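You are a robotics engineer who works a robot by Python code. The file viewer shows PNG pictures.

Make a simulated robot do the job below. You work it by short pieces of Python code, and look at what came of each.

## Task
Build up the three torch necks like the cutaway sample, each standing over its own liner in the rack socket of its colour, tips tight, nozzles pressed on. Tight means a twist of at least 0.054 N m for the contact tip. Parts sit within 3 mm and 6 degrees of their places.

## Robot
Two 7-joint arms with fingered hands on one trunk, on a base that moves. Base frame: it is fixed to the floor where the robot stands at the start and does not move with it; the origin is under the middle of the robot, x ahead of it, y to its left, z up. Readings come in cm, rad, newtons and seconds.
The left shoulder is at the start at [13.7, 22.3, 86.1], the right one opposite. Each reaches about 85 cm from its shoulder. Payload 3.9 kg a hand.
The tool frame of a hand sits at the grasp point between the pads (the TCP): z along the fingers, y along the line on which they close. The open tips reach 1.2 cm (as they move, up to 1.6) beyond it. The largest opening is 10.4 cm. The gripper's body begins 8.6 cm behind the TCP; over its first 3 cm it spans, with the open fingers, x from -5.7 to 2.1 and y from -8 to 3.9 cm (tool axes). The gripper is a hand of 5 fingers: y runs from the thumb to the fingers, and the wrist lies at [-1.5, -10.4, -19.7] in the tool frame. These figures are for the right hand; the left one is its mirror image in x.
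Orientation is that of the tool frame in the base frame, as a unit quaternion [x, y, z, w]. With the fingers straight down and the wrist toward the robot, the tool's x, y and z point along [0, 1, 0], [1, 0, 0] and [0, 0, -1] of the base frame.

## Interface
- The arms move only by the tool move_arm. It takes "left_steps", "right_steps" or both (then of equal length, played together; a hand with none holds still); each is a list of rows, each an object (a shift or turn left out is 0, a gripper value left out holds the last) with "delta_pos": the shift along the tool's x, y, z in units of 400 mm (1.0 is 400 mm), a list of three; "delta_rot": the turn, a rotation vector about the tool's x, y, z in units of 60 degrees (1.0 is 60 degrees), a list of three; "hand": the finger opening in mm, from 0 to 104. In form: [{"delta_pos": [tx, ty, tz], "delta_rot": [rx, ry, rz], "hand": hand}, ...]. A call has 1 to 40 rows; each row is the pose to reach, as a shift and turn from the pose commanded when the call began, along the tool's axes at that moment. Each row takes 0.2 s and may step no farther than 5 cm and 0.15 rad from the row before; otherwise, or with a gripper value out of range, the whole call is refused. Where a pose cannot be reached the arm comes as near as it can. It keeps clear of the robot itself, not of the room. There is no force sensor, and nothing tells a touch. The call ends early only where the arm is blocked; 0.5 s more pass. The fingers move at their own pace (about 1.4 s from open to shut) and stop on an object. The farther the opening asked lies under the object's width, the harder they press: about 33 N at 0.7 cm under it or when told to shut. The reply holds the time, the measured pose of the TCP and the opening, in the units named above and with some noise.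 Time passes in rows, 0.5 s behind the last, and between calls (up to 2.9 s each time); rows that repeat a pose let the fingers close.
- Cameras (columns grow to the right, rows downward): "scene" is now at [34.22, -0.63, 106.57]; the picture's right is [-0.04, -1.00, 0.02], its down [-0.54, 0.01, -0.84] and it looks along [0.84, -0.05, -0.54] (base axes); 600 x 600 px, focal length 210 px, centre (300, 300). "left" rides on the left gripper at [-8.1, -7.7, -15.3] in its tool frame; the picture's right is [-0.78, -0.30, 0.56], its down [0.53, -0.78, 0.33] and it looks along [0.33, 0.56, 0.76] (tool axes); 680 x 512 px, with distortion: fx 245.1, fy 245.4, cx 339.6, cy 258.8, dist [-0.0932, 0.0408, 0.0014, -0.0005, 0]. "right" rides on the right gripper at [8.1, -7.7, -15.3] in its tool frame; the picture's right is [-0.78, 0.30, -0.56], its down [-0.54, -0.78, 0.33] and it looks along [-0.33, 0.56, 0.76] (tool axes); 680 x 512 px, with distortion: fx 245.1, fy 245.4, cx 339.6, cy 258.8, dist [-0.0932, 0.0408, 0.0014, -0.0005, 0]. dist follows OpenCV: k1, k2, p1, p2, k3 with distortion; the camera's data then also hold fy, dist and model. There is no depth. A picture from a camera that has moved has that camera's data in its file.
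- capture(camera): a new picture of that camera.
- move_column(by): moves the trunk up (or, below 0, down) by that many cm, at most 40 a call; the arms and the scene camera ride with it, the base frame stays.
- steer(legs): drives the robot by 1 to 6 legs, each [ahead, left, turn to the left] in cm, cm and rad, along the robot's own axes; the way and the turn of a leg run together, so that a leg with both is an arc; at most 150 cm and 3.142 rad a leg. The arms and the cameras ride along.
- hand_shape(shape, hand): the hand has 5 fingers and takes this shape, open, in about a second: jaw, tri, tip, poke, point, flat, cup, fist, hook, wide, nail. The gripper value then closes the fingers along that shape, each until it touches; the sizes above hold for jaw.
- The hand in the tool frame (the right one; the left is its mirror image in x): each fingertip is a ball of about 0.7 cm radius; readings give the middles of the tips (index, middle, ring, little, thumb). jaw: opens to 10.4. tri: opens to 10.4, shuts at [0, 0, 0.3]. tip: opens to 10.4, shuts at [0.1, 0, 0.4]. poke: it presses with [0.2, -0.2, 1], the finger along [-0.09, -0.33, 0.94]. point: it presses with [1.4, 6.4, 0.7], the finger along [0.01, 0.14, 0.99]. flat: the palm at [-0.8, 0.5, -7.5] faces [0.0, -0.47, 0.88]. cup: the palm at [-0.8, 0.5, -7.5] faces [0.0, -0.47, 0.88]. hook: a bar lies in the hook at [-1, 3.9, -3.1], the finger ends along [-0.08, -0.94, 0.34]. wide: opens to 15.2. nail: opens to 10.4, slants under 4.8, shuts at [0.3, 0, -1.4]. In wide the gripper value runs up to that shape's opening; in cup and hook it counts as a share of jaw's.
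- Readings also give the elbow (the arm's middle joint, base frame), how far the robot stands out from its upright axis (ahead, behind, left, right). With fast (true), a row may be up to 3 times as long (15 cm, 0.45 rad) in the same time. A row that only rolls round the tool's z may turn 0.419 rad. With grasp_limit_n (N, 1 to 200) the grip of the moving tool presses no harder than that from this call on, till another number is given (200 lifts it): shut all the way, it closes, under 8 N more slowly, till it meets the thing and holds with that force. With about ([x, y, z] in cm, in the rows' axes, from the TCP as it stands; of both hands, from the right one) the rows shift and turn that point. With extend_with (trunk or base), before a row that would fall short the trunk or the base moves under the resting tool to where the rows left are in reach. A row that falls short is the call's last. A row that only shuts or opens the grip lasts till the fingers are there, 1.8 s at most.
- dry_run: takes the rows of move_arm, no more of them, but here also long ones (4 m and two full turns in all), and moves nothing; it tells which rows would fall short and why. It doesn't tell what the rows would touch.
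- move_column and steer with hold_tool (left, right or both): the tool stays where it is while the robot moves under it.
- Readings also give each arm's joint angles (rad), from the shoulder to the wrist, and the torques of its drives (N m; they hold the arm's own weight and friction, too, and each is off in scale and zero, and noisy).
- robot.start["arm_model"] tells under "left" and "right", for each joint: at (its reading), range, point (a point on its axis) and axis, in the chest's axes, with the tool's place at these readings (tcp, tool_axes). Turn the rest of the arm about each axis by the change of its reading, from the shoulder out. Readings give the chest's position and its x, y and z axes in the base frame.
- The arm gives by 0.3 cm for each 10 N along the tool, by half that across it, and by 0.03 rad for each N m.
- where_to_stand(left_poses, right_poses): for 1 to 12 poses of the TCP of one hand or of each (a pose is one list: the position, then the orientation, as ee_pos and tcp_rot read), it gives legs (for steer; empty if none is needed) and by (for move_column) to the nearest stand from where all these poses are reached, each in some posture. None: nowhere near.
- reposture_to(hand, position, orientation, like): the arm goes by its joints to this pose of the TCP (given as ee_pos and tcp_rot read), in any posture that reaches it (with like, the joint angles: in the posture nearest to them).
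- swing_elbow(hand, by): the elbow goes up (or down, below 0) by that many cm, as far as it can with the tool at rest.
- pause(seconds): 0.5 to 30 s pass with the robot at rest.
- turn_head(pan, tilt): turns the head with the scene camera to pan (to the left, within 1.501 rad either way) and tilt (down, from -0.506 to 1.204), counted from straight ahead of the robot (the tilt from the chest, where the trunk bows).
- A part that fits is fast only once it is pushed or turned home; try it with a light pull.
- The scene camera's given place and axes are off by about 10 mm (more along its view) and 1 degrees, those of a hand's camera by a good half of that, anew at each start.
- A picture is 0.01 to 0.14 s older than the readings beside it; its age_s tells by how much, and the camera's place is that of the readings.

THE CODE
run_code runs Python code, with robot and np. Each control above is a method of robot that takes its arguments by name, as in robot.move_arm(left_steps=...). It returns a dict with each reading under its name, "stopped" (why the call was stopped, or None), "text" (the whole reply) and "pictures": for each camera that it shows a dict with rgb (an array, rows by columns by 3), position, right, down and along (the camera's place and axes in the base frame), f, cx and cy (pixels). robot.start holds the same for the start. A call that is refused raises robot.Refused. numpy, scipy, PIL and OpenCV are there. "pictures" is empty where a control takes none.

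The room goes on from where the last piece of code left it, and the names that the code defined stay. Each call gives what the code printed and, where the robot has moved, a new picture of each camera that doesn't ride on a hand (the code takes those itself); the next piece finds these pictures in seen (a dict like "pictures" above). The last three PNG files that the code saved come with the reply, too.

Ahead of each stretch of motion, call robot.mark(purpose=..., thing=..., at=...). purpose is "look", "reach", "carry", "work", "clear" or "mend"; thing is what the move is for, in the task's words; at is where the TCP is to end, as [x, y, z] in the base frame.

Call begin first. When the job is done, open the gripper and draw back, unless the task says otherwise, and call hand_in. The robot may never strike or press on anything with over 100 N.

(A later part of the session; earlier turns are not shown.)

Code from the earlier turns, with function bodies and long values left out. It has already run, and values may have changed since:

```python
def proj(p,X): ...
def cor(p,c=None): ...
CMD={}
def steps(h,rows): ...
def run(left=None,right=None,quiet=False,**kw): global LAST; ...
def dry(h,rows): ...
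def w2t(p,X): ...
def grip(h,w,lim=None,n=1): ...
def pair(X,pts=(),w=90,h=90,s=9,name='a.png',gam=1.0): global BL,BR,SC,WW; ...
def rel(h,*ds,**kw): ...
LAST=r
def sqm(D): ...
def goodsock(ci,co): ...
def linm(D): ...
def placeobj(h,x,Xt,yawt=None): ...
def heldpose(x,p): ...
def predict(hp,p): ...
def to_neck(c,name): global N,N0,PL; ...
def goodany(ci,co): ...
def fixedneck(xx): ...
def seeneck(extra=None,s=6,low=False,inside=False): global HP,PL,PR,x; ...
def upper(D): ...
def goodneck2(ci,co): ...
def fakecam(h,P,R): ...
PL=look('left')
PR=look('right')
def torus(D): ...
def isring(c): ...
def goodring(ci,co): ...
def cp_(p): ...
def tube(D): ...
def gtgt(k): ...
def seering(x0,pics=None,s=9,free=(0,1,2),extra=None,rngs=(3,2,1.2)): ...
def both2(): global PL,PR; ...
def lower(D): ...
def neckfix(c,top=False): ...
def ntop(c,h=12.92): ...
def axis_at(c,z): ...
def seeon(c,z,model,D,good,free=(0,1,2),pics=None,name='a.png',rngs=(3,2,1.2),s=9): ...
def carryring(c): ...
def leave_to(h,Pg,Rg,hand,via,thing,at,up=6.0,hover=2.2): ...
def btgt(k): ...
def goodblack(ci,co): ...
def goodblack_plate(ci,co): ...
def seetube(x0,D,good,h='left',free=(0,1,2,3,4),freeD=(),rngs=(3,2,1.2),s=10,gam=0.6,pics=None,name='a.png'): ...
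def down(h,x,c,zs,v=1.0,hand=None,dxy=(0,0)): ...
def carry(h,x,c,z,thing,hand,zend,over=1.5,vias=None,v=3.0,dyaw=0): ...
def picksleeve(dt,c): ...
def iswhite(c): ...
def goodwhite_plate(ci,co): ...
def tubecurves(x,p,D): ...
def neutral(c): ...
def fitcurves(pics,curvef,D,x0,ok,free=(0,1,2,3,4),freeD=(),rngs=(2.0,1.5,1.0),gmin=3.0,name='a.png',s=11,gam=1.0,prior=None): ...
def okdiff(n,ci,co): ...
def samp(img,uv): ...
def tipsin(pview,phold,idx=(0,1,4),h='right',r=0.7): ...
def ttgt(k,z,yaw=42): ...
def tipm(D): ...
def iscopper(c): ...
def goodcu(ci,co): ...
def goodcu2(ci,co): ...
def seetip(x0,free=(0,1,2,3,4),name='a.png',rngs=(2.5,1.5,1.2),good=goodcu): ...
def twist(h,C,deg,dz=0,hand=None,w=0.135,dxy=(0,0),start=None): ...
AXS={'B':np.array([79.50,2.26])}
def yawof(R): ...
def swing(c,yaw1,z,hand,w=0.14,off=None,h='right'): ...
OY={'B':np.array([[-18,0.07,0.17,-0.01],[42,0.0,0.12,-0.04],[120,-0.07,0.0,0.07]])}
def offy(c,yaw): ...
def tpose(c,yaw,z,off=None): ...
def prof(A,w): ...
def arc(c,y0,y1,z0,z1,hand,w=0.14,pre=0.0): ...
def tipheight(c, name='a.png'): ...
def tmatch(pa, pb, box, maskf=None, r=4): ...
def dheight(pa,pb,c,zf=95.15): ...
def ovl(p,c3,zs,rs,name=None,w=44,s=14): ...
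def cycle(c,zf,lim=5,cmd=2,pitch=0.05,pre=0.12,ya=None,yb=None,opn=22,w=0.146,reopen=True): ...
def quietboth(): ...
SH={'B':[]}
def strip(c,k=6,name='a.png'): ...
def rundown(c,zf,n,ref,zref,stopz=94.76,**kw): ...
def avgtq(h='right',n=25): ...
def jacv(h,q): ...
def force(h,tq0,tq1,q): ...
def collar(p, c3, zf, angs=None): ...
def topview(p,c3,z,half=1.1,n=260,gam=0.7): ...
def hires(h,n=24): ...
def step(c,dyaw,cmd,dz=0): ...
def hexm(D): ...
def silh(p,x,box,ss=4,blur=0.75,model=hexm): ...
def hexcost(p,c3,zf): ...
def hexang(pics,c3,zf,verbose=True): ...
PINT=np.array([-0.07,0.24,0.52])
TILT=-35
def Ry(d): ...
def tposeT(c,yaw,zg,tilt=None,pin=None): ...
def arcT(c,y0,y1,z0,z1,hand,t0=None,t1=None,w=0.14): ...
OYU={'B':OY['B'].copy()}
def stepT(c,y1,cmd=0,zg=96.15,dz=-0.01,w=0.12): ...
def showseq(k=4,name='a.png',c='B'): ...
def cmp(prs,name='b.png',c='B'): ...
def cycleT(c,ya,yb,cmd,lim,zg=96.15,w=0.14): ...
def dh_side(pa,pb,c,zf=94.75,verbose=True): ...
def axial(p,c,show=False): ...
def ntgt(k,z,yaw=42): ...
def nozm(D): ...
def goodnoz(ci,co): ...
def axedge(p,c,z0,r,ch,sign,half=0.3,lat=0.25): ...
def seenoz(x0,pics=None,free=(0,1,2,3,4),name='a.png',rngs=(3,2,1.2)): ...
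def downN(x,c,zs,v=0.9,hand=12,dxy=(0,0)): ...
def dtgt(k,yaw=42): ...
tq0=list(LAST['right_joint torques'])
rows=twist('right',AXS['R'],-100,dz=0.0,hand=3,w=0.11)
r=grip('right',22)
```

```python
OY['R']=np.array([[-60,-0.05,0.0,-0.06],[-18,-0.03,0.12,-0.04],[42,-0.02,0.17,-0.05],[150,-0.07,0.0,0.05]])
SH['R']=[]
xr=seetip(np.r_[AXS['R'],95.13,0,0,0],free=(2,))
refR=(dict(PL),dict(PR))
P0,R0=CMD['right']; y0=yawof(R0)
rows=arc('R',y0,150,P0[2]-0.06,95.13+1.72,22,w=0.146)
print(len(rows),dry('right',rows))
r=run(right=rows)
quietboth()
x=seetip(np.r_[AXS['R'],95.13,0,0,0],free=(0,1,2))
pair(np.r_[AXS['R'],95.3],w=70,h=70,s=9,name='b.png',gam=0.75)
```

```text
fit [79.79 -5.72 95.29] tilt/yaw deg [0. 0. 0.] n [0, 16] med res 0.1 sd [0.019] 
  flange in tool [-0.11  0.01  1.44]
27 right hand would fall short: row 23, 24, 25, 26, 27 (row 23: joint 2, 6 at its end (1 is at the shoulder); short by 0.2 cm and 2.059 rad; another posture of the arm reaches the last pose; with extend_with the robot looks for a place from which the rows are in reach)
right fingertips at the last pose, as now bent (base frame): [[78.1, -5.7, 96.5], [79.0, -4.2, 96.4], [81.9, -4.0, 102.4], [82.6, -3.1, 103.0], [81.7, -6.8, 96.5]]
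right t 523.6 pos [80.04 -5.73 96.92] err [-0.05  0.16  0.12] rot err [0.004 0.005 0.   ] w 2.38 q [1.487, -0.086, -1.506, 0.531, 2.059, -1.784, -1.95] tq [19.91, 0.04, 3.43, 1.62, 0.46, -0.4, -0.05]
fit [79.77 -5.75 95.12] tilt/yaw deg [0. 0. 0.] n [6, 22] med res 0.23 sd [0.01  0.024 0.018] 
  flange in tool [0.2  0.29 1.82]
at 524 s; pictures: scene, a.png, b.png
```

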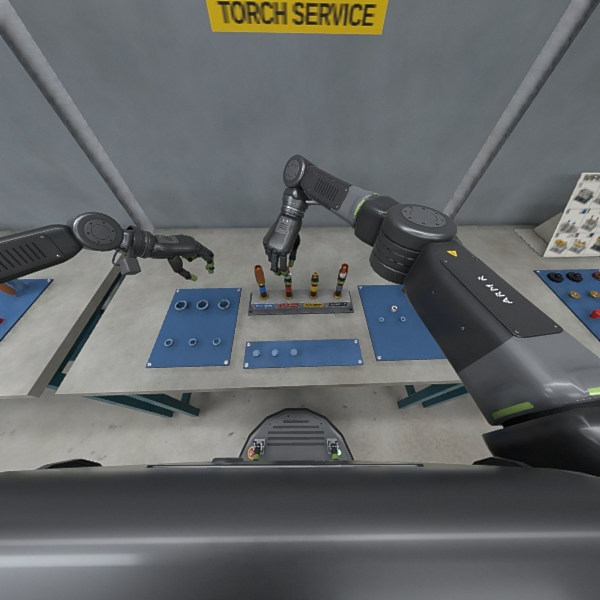

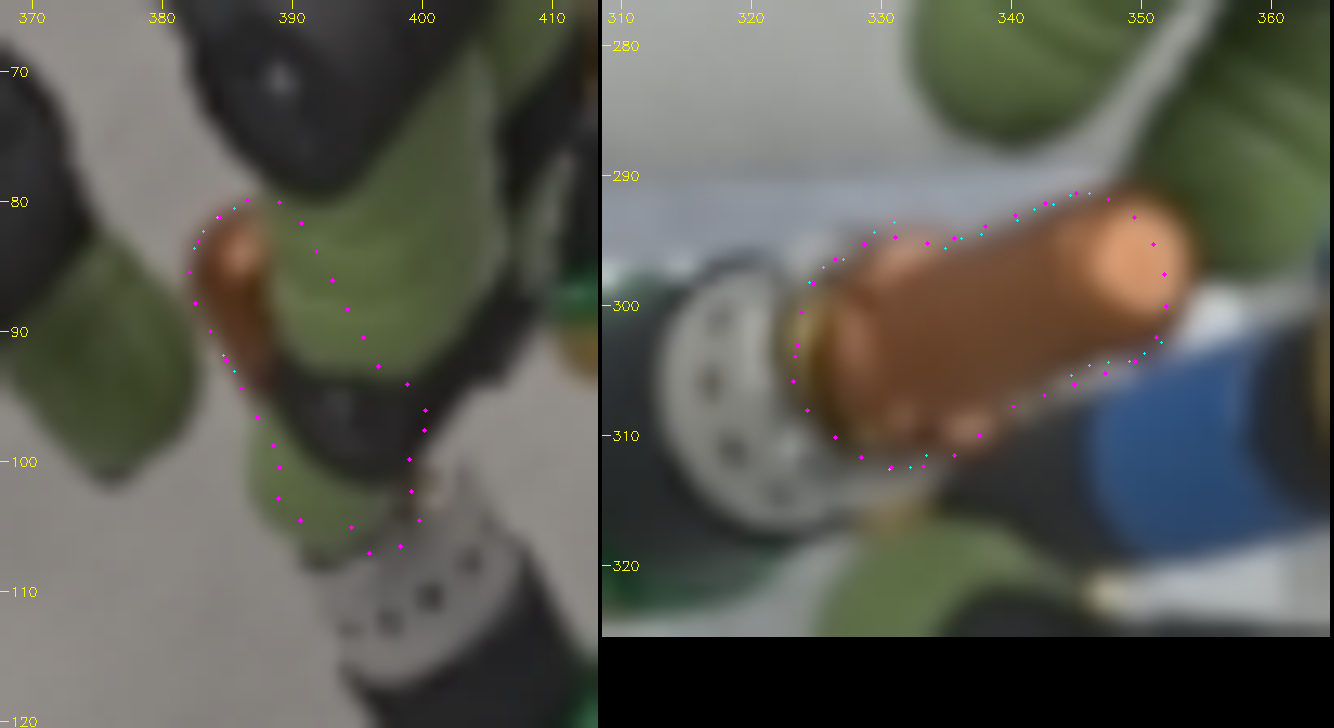

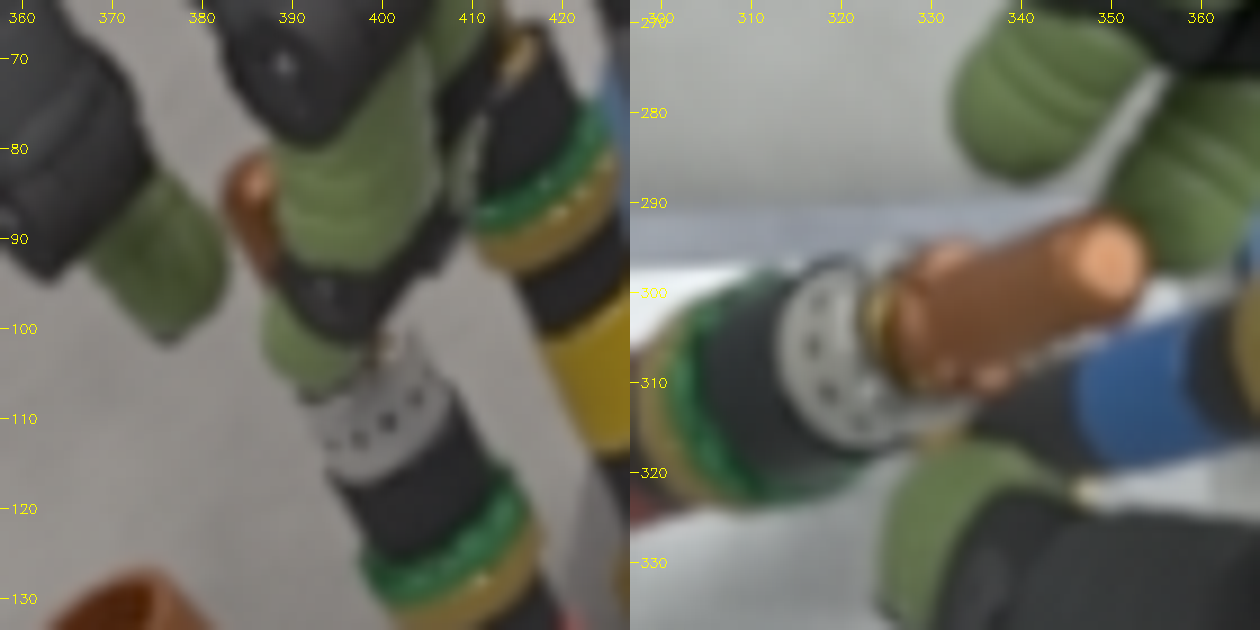

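```python
OY['R']=np.array([[-60,-0.05,0.0,-0.06],[-18,-0.03,0.12,-0.04],[42,-0.02,0.17,-0.05],[150,0.0,0.17,0.08]])
rows=cycle('R',95.13,ya=150,yb=-60,pitch=0.06)
t=dry('right',rows); print(len(rows),t)
if t.startswith('every'):
    r=run(right=rows,grasp_limit_n=5)
    quietboth()
    x=seetip(np.r_[AXS['R'],95.1,0,0,0],free=(2,))
    SH['R']=[(refR[0],refR[1],95.13),(dict(PL),dict(PR),x[2])]
    strip('R',name='b.png')
```

```text
30 right hand would fall short: row 25, 26, 27, 28, 29, 30 (row 25: joint 6 at its end (1 is at the shoulder); short by 0.2 cm and 2.758 rad; another posture of the arm reaches the last pose; with extend_with the robot looks for a place from which the rows are in reach)
right fingertips at the last pose, as now bent (base frame): [[81.4, -6.5, 96.4], [79.8, -7.4, 96.3], [77.2, -6.1, 102.2], [76.1, -6.4, 102.8], [78.8, -3.8, 96.4]]
at 524 s; pictures: scene
```

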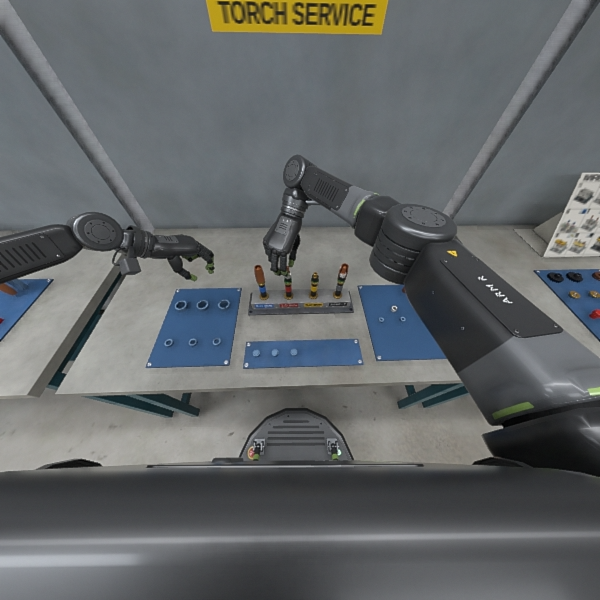

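```python
steps0=steps
def steps(h,rows):
    out=steps0(h,rows); prev=np.zeros(3)
    for o in out:
        v=np.array(o['delta_rot'],float); n=np.linalg.norm(v)
        if n>1e-6:
            alt=v/n*(n-6.0)
            if np.linalg.norm(alt-prev)<np.linalg.norm(v-prev): v=alt
        o['delta_rot']=v.tolist(); prev=v
    return out
print([np.round(o['delta_rot'],2).tolist() for o in steps('right',rows)][-8:])
print(dry('right',rows))
```

```text
[[0.0, 0.0, 2.82], [0.0, 0.0, 2.96], [0.0, 0.0, 3.09], [0.0, 0.0, 3.23], [0.0, 0.0, 3.36], [0.0, 0.0, 3.45], [0.0, 0.0, 3.5], [0.0, 0.0, 3.5]]
every row is in reach
right fingertips at the last pose, as now bent (base frame): [[81.4, -6.5, 96.4], [79.8, -7.4, 96.3], [77.2, -6.1, 102.2], [76.1, -6.4, 102.8], [78.8, -3.8, 96.4]]
at 524 s; pictures: scene
```

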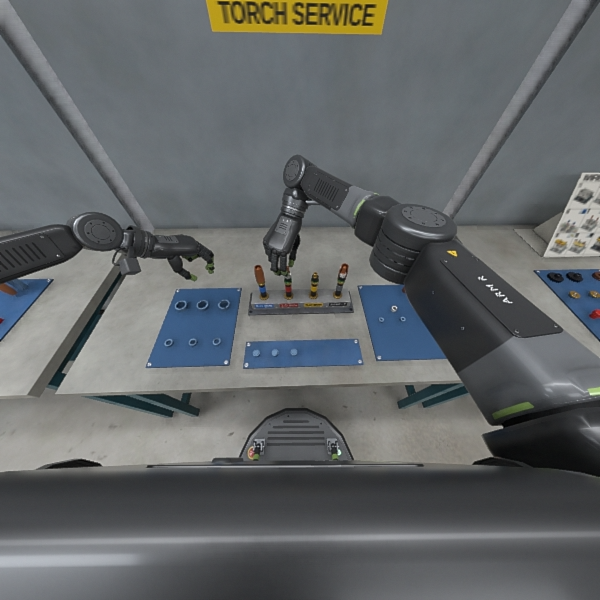

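```python
rows=[tpose('R',150,95.13+1.72)+(22,)]+cycle('R',95.13,ya=150,yb=-60,pitch=0.06)
robot.mark(purpose='work',thing='contact tip of the red torch',at=[79.7,-5.5,96.7])
r=run(right=rows,grasp_limit_n=5)
quietboth()
x=seetip(np.r_[AXS['R'],95.1,0,0,0],free=(2,))
SH['R']=[(refR[0],refR[1],95.13),(dict(PL),dict(PR),x[2])]
strip('R',name='b.png')
```

```text
right t 532.3 pos [79.73 -5.41 96.72] err [ 0.    0.05 -0.01] rot err [0.002 0.001 0.   ] w 2.16 q [1.569, -0.079, -1.698, 1.258, 1.14, -1.909, 2.339] tq [17.33, 0.4, 5.49, 0.91, -0.6, -0.56, -0.06]
fit [79.79 -5.72 95.25] tilt/yaw deg [0. 0. 0.] n [0, 21] med res 0.16 sd [0.019] 
  flange in tool [-0.23  0.44  1.45]
at 532 s; pictures: scene, a.png, b.png
```

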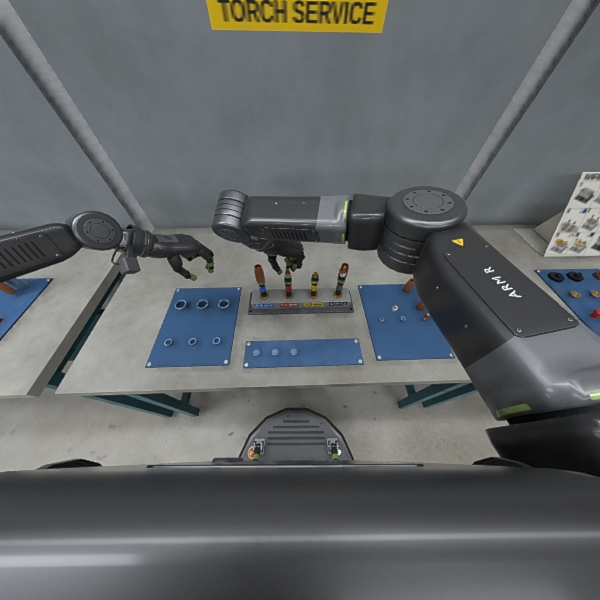

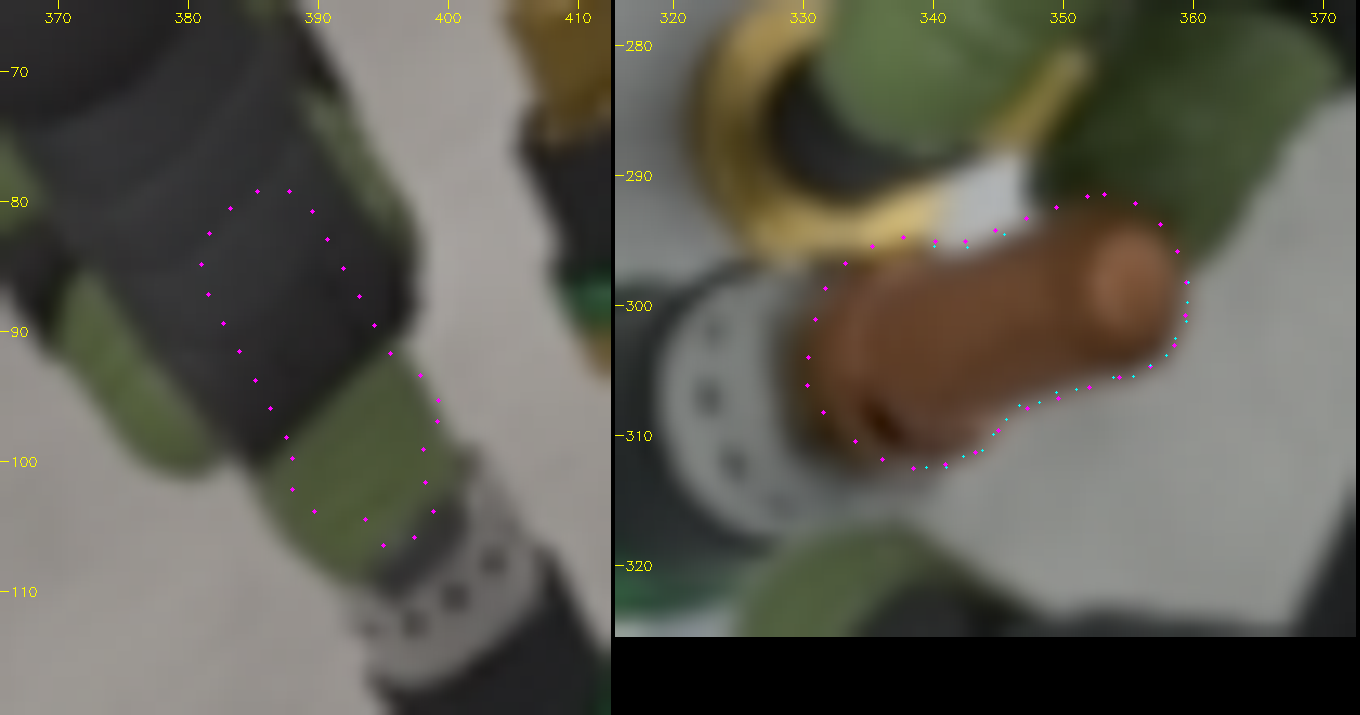

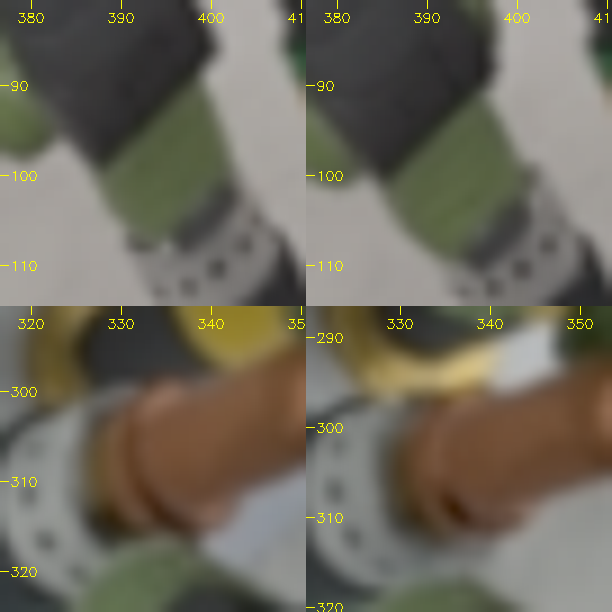

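```python
def dheightR(pa,pb,c,zf):
    q=cor(pa); A=np.r_[AXS[c],0]
    ut=proj(q,np.array([A+(0,0,zf+2.25)]))[0]; ud=proj(q,np.array([A+(0,0,93.6)]))[0]
    up=proj(q,np.array([A+(0,0,zf+2.7)]))[0]-proj(q,np.array([A+(0,0,zf+1.7)]))[0]
    dt=tmatch(pa,pb,(ut[0]-5,ut[1]-5,ut[0]+5,ut[1]+5),iscopper); dd=tmatch(pa,pb,(ud[0]-12,ud[1]-8,ud[0]+3,ud[1]+8))
    d=dt-dd; print('tip',dt.round(2),'neck',dd.round(2),'dz',round(d@up/(up@up),3),'side',round((d[0]*up[1]-d[1]*up[0])/(up@up),3))
    return d@up/(up@up)
refR=(dict(PL),dict(PR)); zf=95.07
for i in range(2):
    run(right=cycle('R',zf,ya=150,yb=-60,pitch=0.06),grasp_limit_n=5,quiet=True)
    if LAST['stopped']: print(LAST['text']); break
    quietboth(); d=dheightR(refR[1],PR,'R',95.25)
    x=seetip(np.r_[AXS['R'],zf+0.1,0,0,0],free=(2,)); SH['R'].append((dict(PL),dict(PR),x[2])); zf-=0.053
    print(LAST['time_s'],LAST['right_ee_pos'],LAST['right_joint angles'])
strip('R',name='b.png')
```

```text
tip [-0.76  0.28] neck [-0.65  0.26] dz -0.013 side 0.002
fit [79.79 -5.72 95.17] tilt/yaw deg [0. 0. 0.] n [0, 19] med res 0.1 sd [0.02] 
  flange in tool [-0.18  0.4   1.48]
547.1 [79.72, -5.48, 96.72] [1.555, -0.077, -1.684, 1.26, 1.121, -1.918, 2.332]
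tip [-0.52  0.4 ] neck [-0.11  0.13] dz -0.055 side -0.014
fit [79.79 -5.72 95.18] tilt/yaw deg [0. 0. 0.] n [0, 18] med res 0.21 sd [0.033] 
  flange in tool [-0.19  0.4   1.41]
561.7 [79.67, -5.47, 96.61] [1.538, -0.08, -1.674, 1.248, 1.101, -1.927, 2.323]
at 562 s; pictures: scene, a.png, b.png
```

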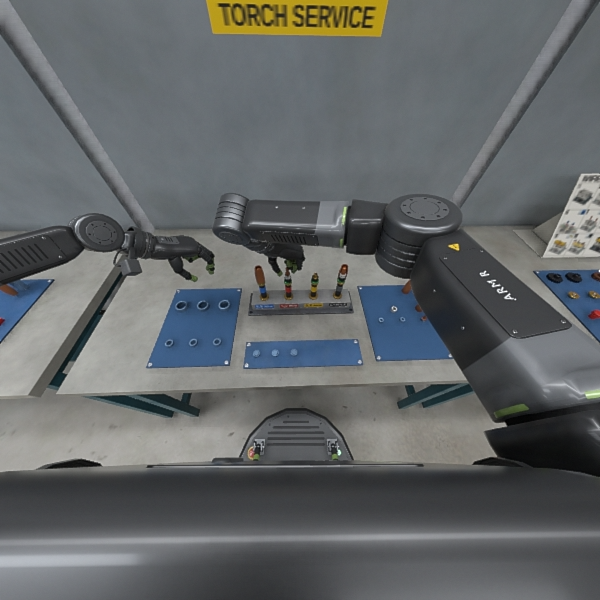

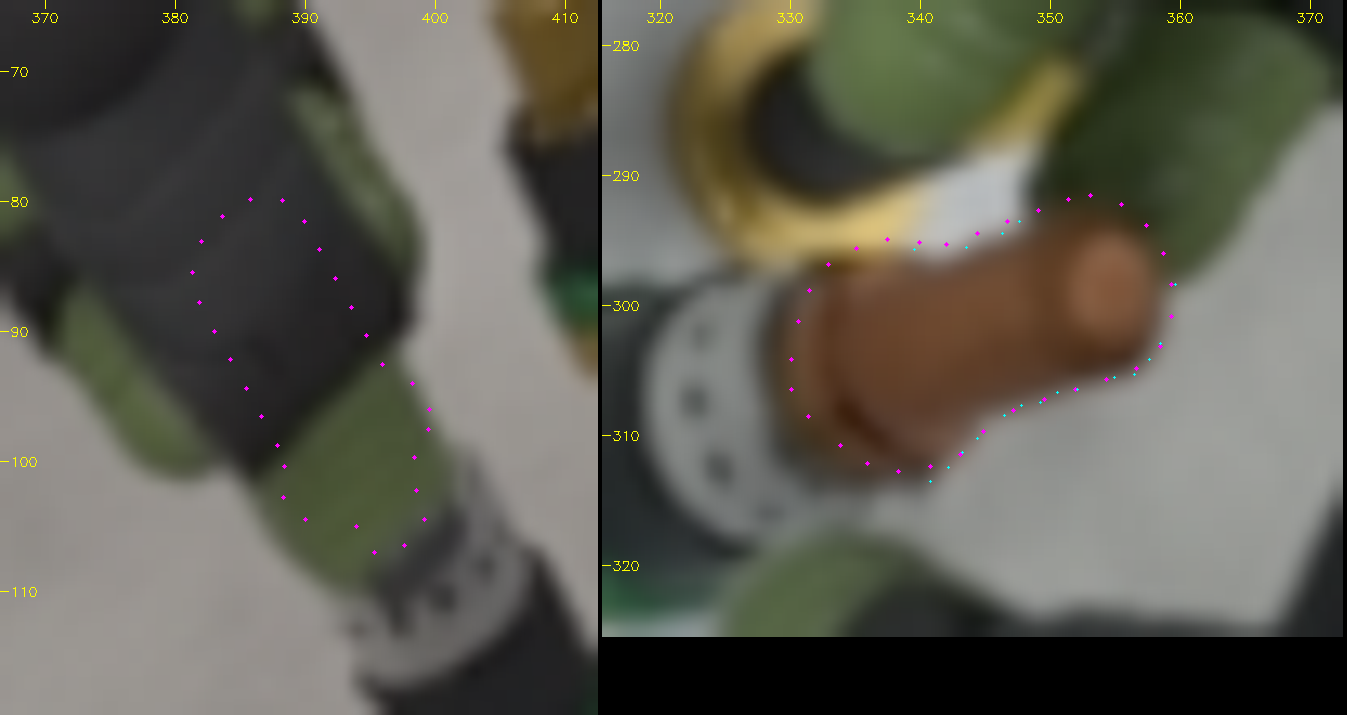

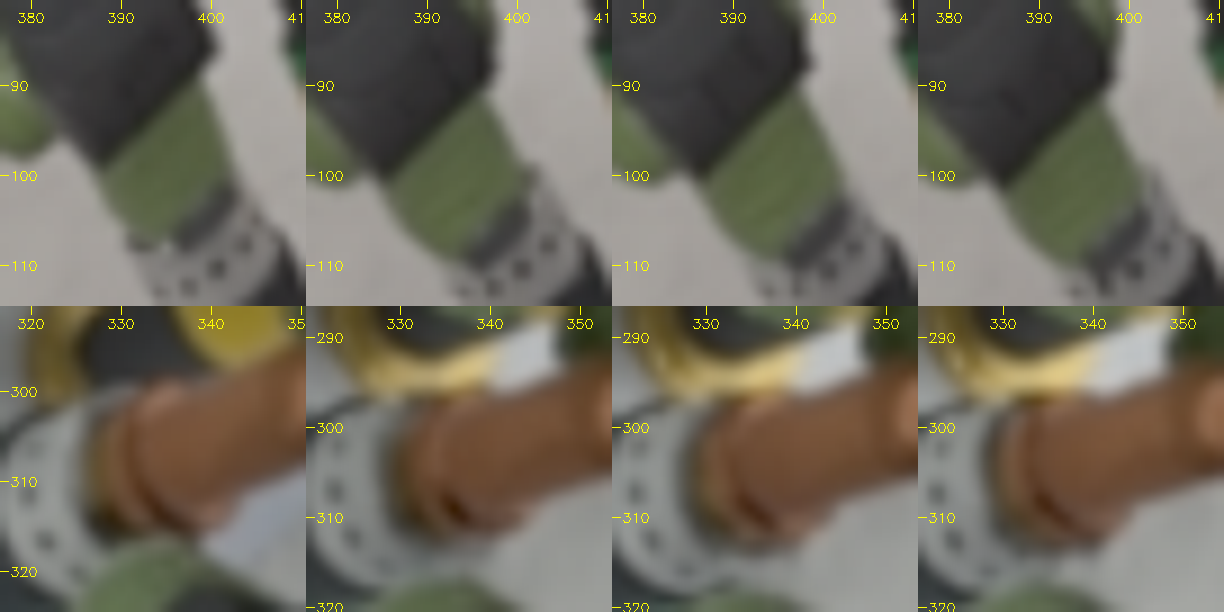

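```python
def backswing(c,zf,ya,opn=22):
    P0,R0=CMD['right'][:2]; y0=yawof(R0)
    return arc(c,y0,ya,P0[2]+offy(c,y0)[2],zf+1.72,opn,w=0.146)
run(right=backswing('R',95.0,150),quiet=True)
quietboth()
x=seetip(np.r_[AXS['R'],95.0,0,0,0],free=(0,1,2))
ref150=(dict(PL),dict(PR),x[2])
print(axial(PL,'R'),axial(PR,'R'))
pair(np.r_[AXS['R'],95.3],w=70,h=70,s=9,name='b.png',gam=0.75)
```

```text
fit [79.77 -5.72 94.96] tilt/yaw deg [0. 0. 0.] n [7, 16] med res 0.12 sd [0.01  0.014 0.015] 
  flange in tool [0.02 0.3  1.74]
[97.32 93.47 92.06] [96.985 93.685 92.18 ]
at 568 s; pictures: scene, a.png, b.png
```

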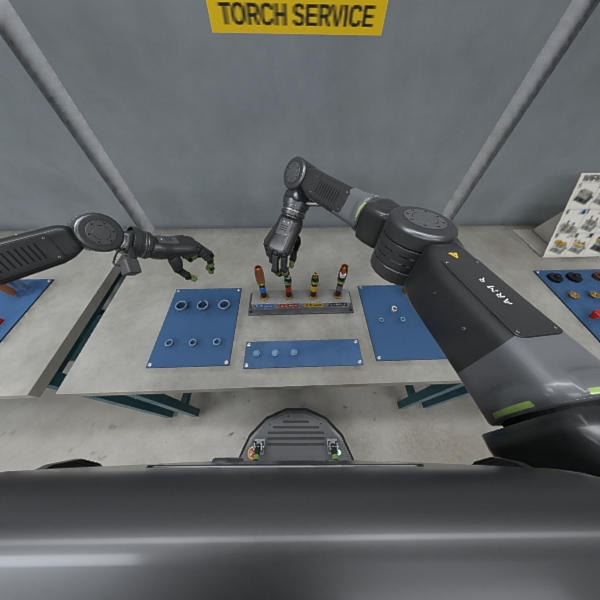

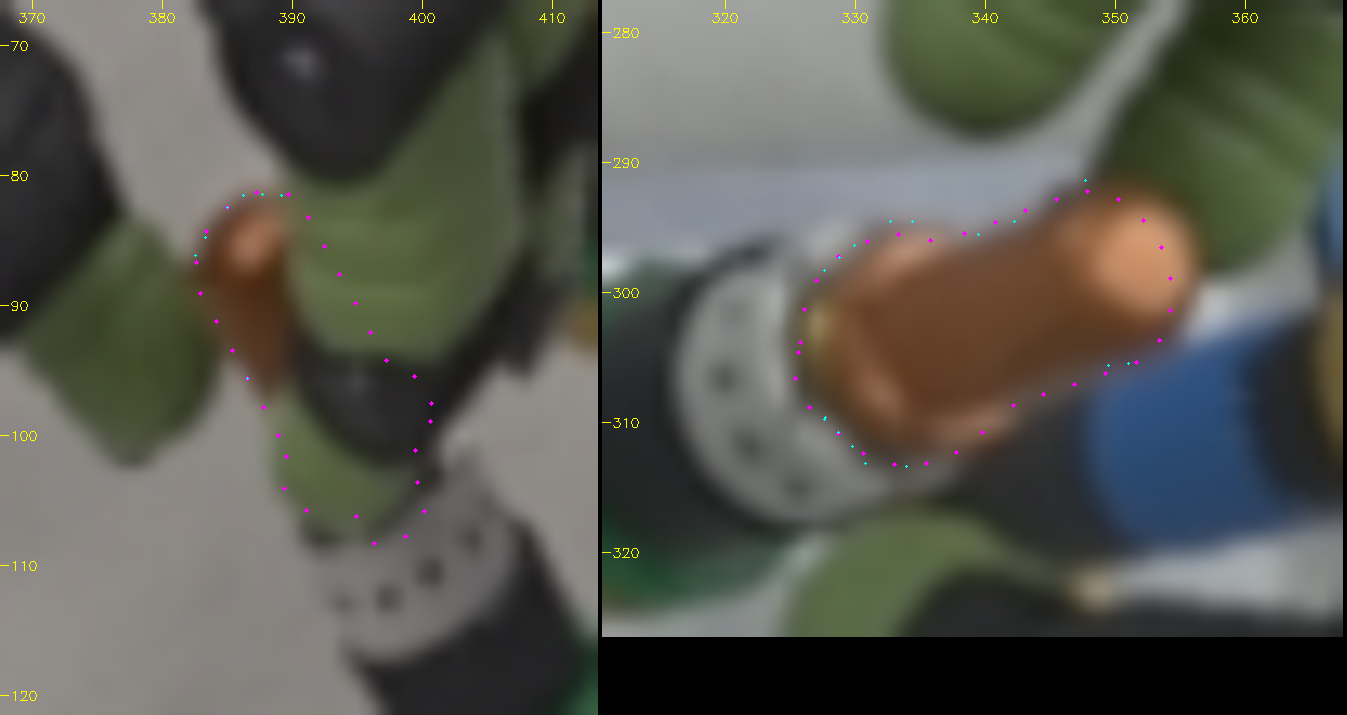

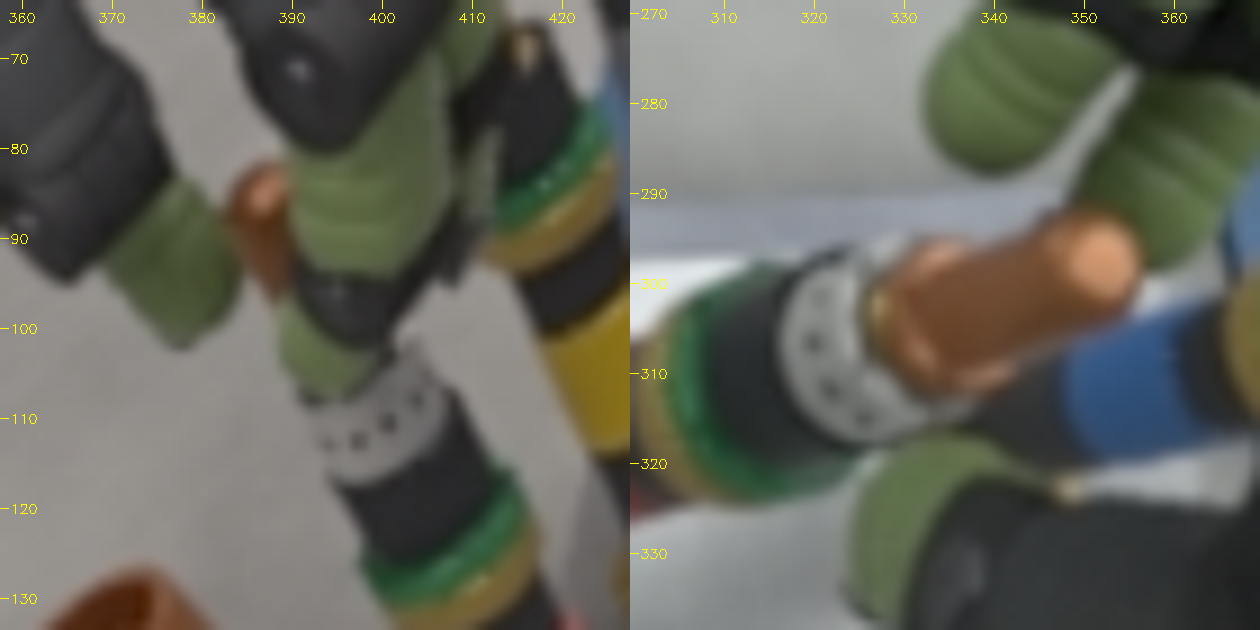

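```python
def stroke(c,zf,ya,yb,back=True,pitch=0.06):
    rows=cycle(c,zf,ya=ya,yb=yb,pitch=pitch)
    run(right=rows,grasp_limit_n=5,quiet=True)
    if LAST['stopped']: print(LAST['text']); return None
    if back:
        run(right=backswing(c,zf-pitch+0.005,ya),quiet=True)
        if LAST['stopped']: print(LAST['text']); return None
        quietboth(); x=seetip(np.r_[AXS[c],zf-pitch,0,0,0],free=(0,1,2)); a=axial(PL,c); SH[c].append((dict(PL),dict(PR),x[2]))
        print('   axial',a,round(a[0]-a[1],3),'t',LAST['time_s']); return x[2]
zf=95.0
SH['R']=[ref150]
for i in range(3):
    z=stroke('R',zf,150,-60)
    if z is None: break
    zf-=0.055
strip('R',name='b.png')
```

```text
fit [79.78 -5.7  94.92] tilt/yaw deg [0. 0. 0.] n [7, 20] med res 0.25 sd [0.011 0.017 0.017] 
  flange in tool [-0.1   0.38  1.77]
   axial [97.265 93.475 92.065] 3.79 t 582.1
fit [79.75 -5.66 94.87] tilt/yaw deg [0. 0. 0.] n [7, 25] med res 0.35 sd [0.012 0.017 0.014] 
  flange in tool [-0.1   0.39  1.75]
   axial [97.21  93.465 92.065] 3.745 t 596.2
fit [79.75 -5.69 94.82] tilt/yaw deg [0. 0. 0.] n [10, 26] med res 0.22 sd [0.009 0.017 0.014] 
  flange in tool [0.05 0.39 1.68]
   axial [97.15  93.48  92.075] 3.67 t 610.1
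at 610 s; pictures: scene, a.png, b.png
```

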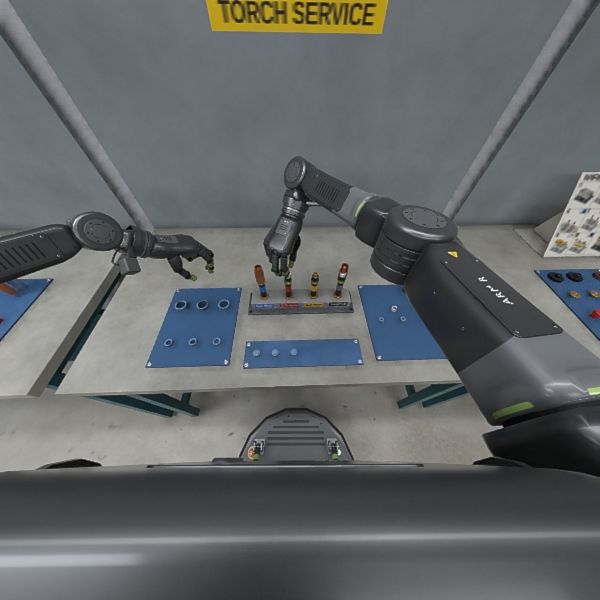

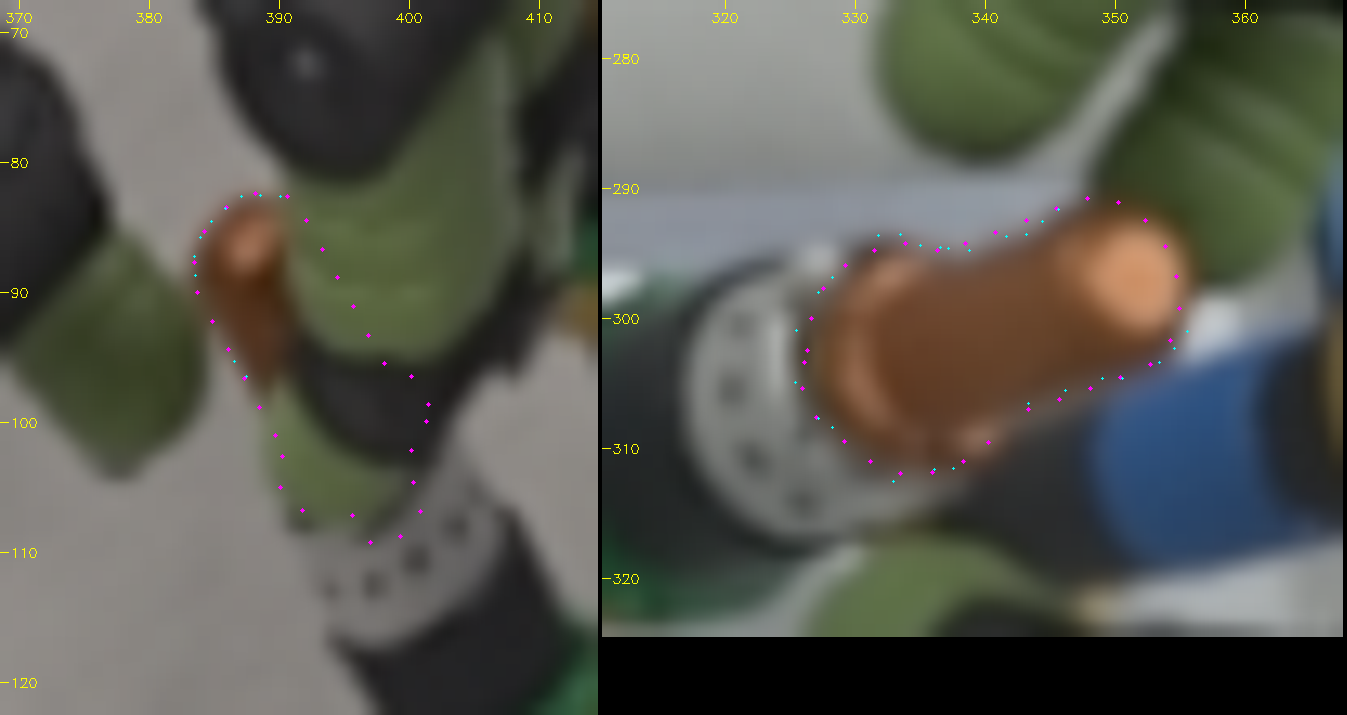

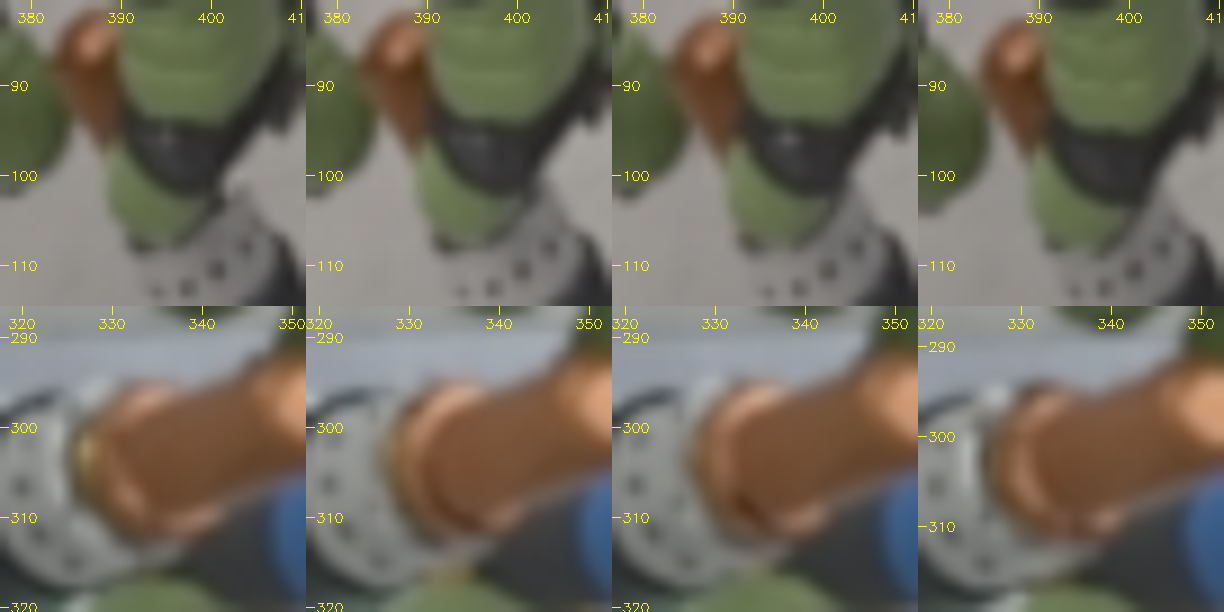

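```python
zf=94.835
z=stroke('R',zf,150,-60)
strip('R',name='b.png')
```

```text
fit [79.67 -5.57 94.83] tilt/yaw deg [0. 0. 0.] n [7, 24] med res 0.26 sd [0.01  0.016 0.016] 
  flange in tool [-0.02  0.42  1.58]
   axial [97.09  93.48  92.085] 3.61 t 624.0
at 624 s; pictures: scene, a.png, b.png
```

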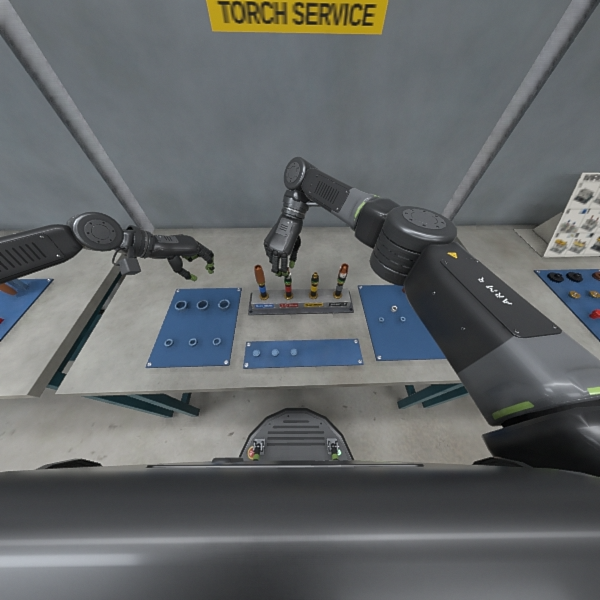

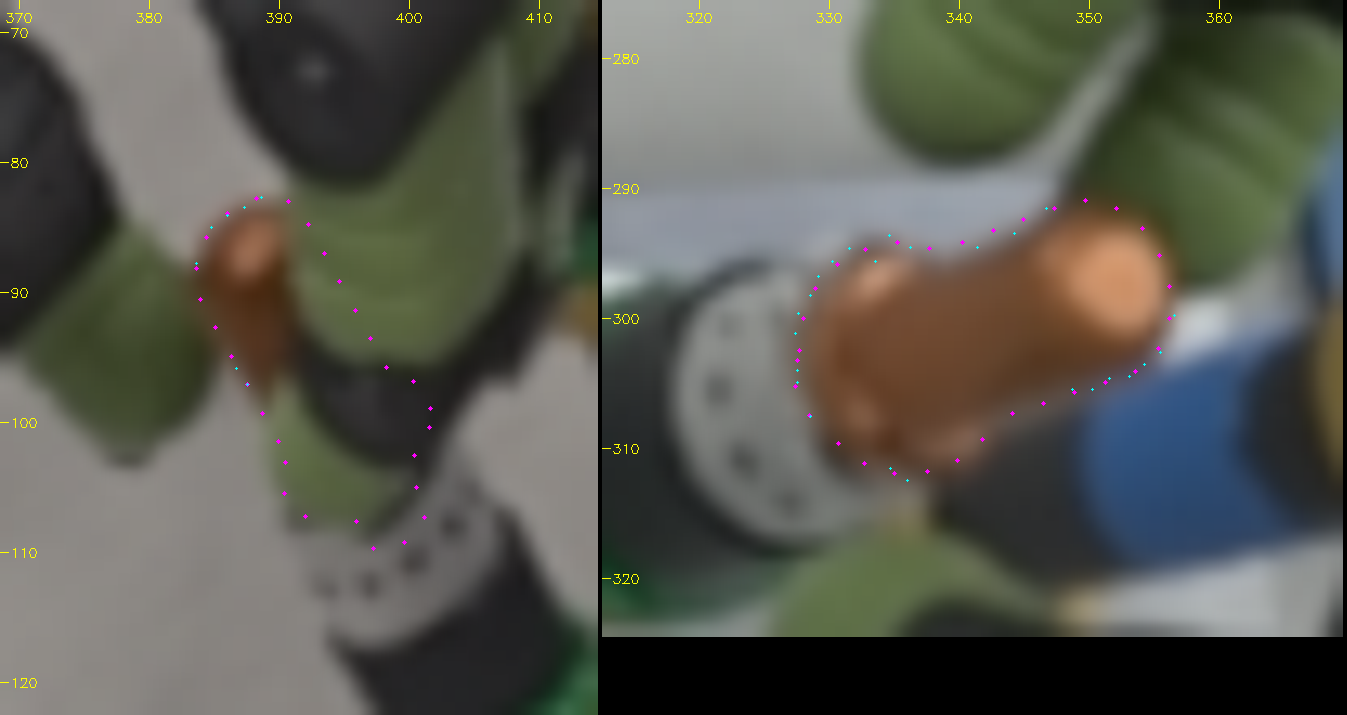

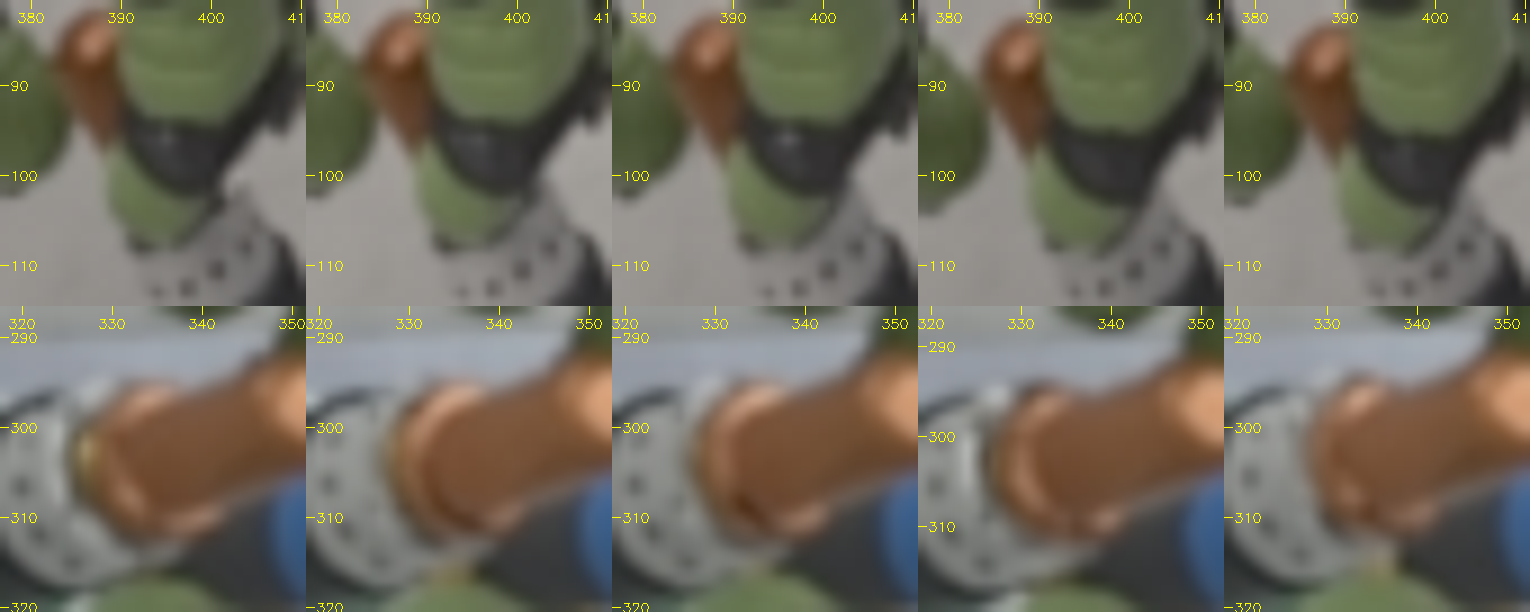

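```python
rows=cycle('R',94.78,ya=150,yb=20,pitch=0.02,reopen=False)
r=run(right=rows,grasp_limit_n=5)
f=r['right_fingertips']; print(f[0],f[1],f[4])
quietboth(); a=axial(PL,'R'); print(a,a[0]-a[1])
pair(np.r_[AXS['R'],95.3],w=70,h=70,s=9,name='b.png',gam=0.75)
```

```text
right t 629.2 pos [79.56 -5.77 96.39] err [ 0.02  0.17 -0.02] rot err [ 0.003  0.    -0.001] w 0.51 q [1.653, 0.339, -1.829, 1.751, 0.948, -1.068, 1.304] tq [16.16, 0.22, 7.0, 0.84, -0.67, 0.06, -0.03]
[0.93, 0.38, 0.38] [-0.76, 0.88, 0.4] [0.05, -1.12, 0.22]
[97.125 93.54  92.14 ] 3.585000000000065
at 629 s; pictures: scene, b.png
```

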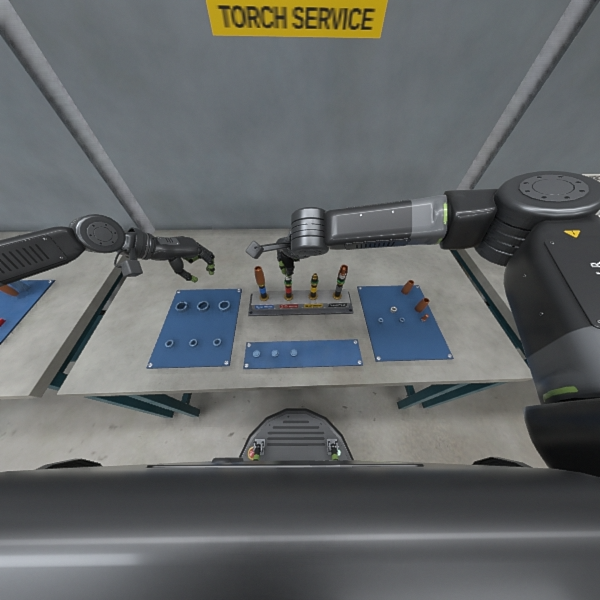

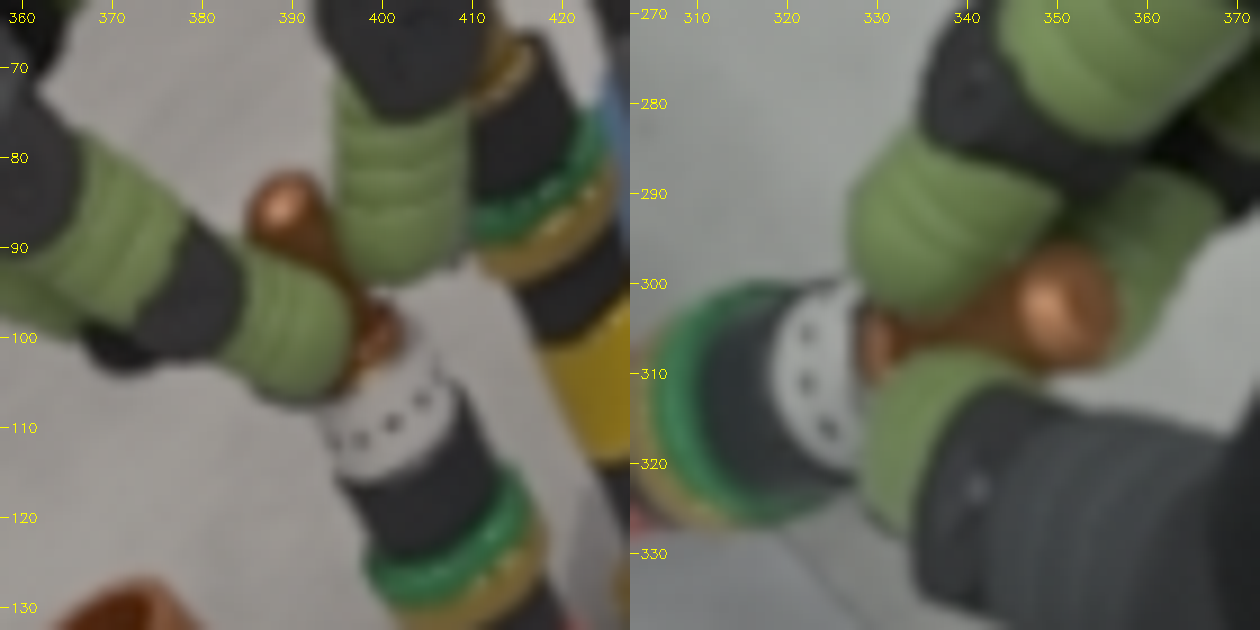

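```python
OYU['R']=OY['R'].copy()
OY['R']=np.array([[20,0.02,0.17,-0.02],[50,-0.08,0.22,-0.1],[95,-0.06,0.17,-0.08]])
P0,R0=CMD['right']
rows=[(P0,R0,24)]+arcT('R',20,95,95.9,96.1,24,t0=0,t1=-35,w=0.14)
print(TILT,np.array([r_[0] for r_ in rows]).round(2).tolist())
t=dry('right',rows+arcT('R',95,50,96.1,96.07,0)); print(t)
if t.startswith('every'):
    r=run(right=rows)
    quietboth()
    x=seetip(np.r_[AXS['R'],94.75,0,0,0],free=(0,1,2))
    print('grip point in tool',w2t(PR,np.r_[AXS['R'],96.1]).round(2),w2t(PR,np.r_[x[:2],96.1]).round(2),PINT)
    print(axial(PL,'R'),axial(PR,'R'))
    pair(np.r_[AXS['R'],95.3],w=70,h=70,s=9,name='b.png',gam=0.75)
```

```text
-35 [[79.54, -5.94, 96.41], [79.53, -5.91, 96.45], [79.53, -5.92, 96.47], [79.55, -5.94, 96.5], [79.56, -5.96, 96.53], [79.56, -5.99, 96.56], [79.56, -6.01, 96.57], [79.54, -6.02, 96.57], [79.53, -6.04, 96.57], [79.52, -6.07, 96.57], [79.51, -6.09, 96.57], [79.51, -6.13, 96.57], [79.51, -6.15, 96.57], [79.52, -6.16, 96.57]]
every row is in reach
right fingertips at the last pose, as now bent (base frame): [[79.3, -5.2, 95.7], [80.6, -5.8, 96.7], [78.0, -5.2, 103.0], [78.3, -5.8, 104.2], [78.8, -6.8, 96.4]]
right t 633.3 pos [79.63 -6.09 96.68] err [0.11 0.07 0.11] rot err [-0.001  0.005  0.001] w 2.64 q [1.826, 0.435, -2.128, 1.834, 0.923, -0.335, 0.073] tq [15.89, 0.13, 6.36, -0.07, -0.25, 0.63, -0.07]
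fit [79.94 -5.62 94.66] tilt/yaw deg [0. 0. 0.] n [0, 35] med res 0.18 sd [0.158 0.1   0.074] 
  flange in tool [0.58 0.4  1.7 ]
grip point in tool [-0.11  0.31  0.43] [-0.24  0.4   0.52] [-0.07  0.24  0.52]
[96.985 93.49  92.075] [97.085 93.48  92.015]
at 633 s; pictures: scene, a.png, b.png
```

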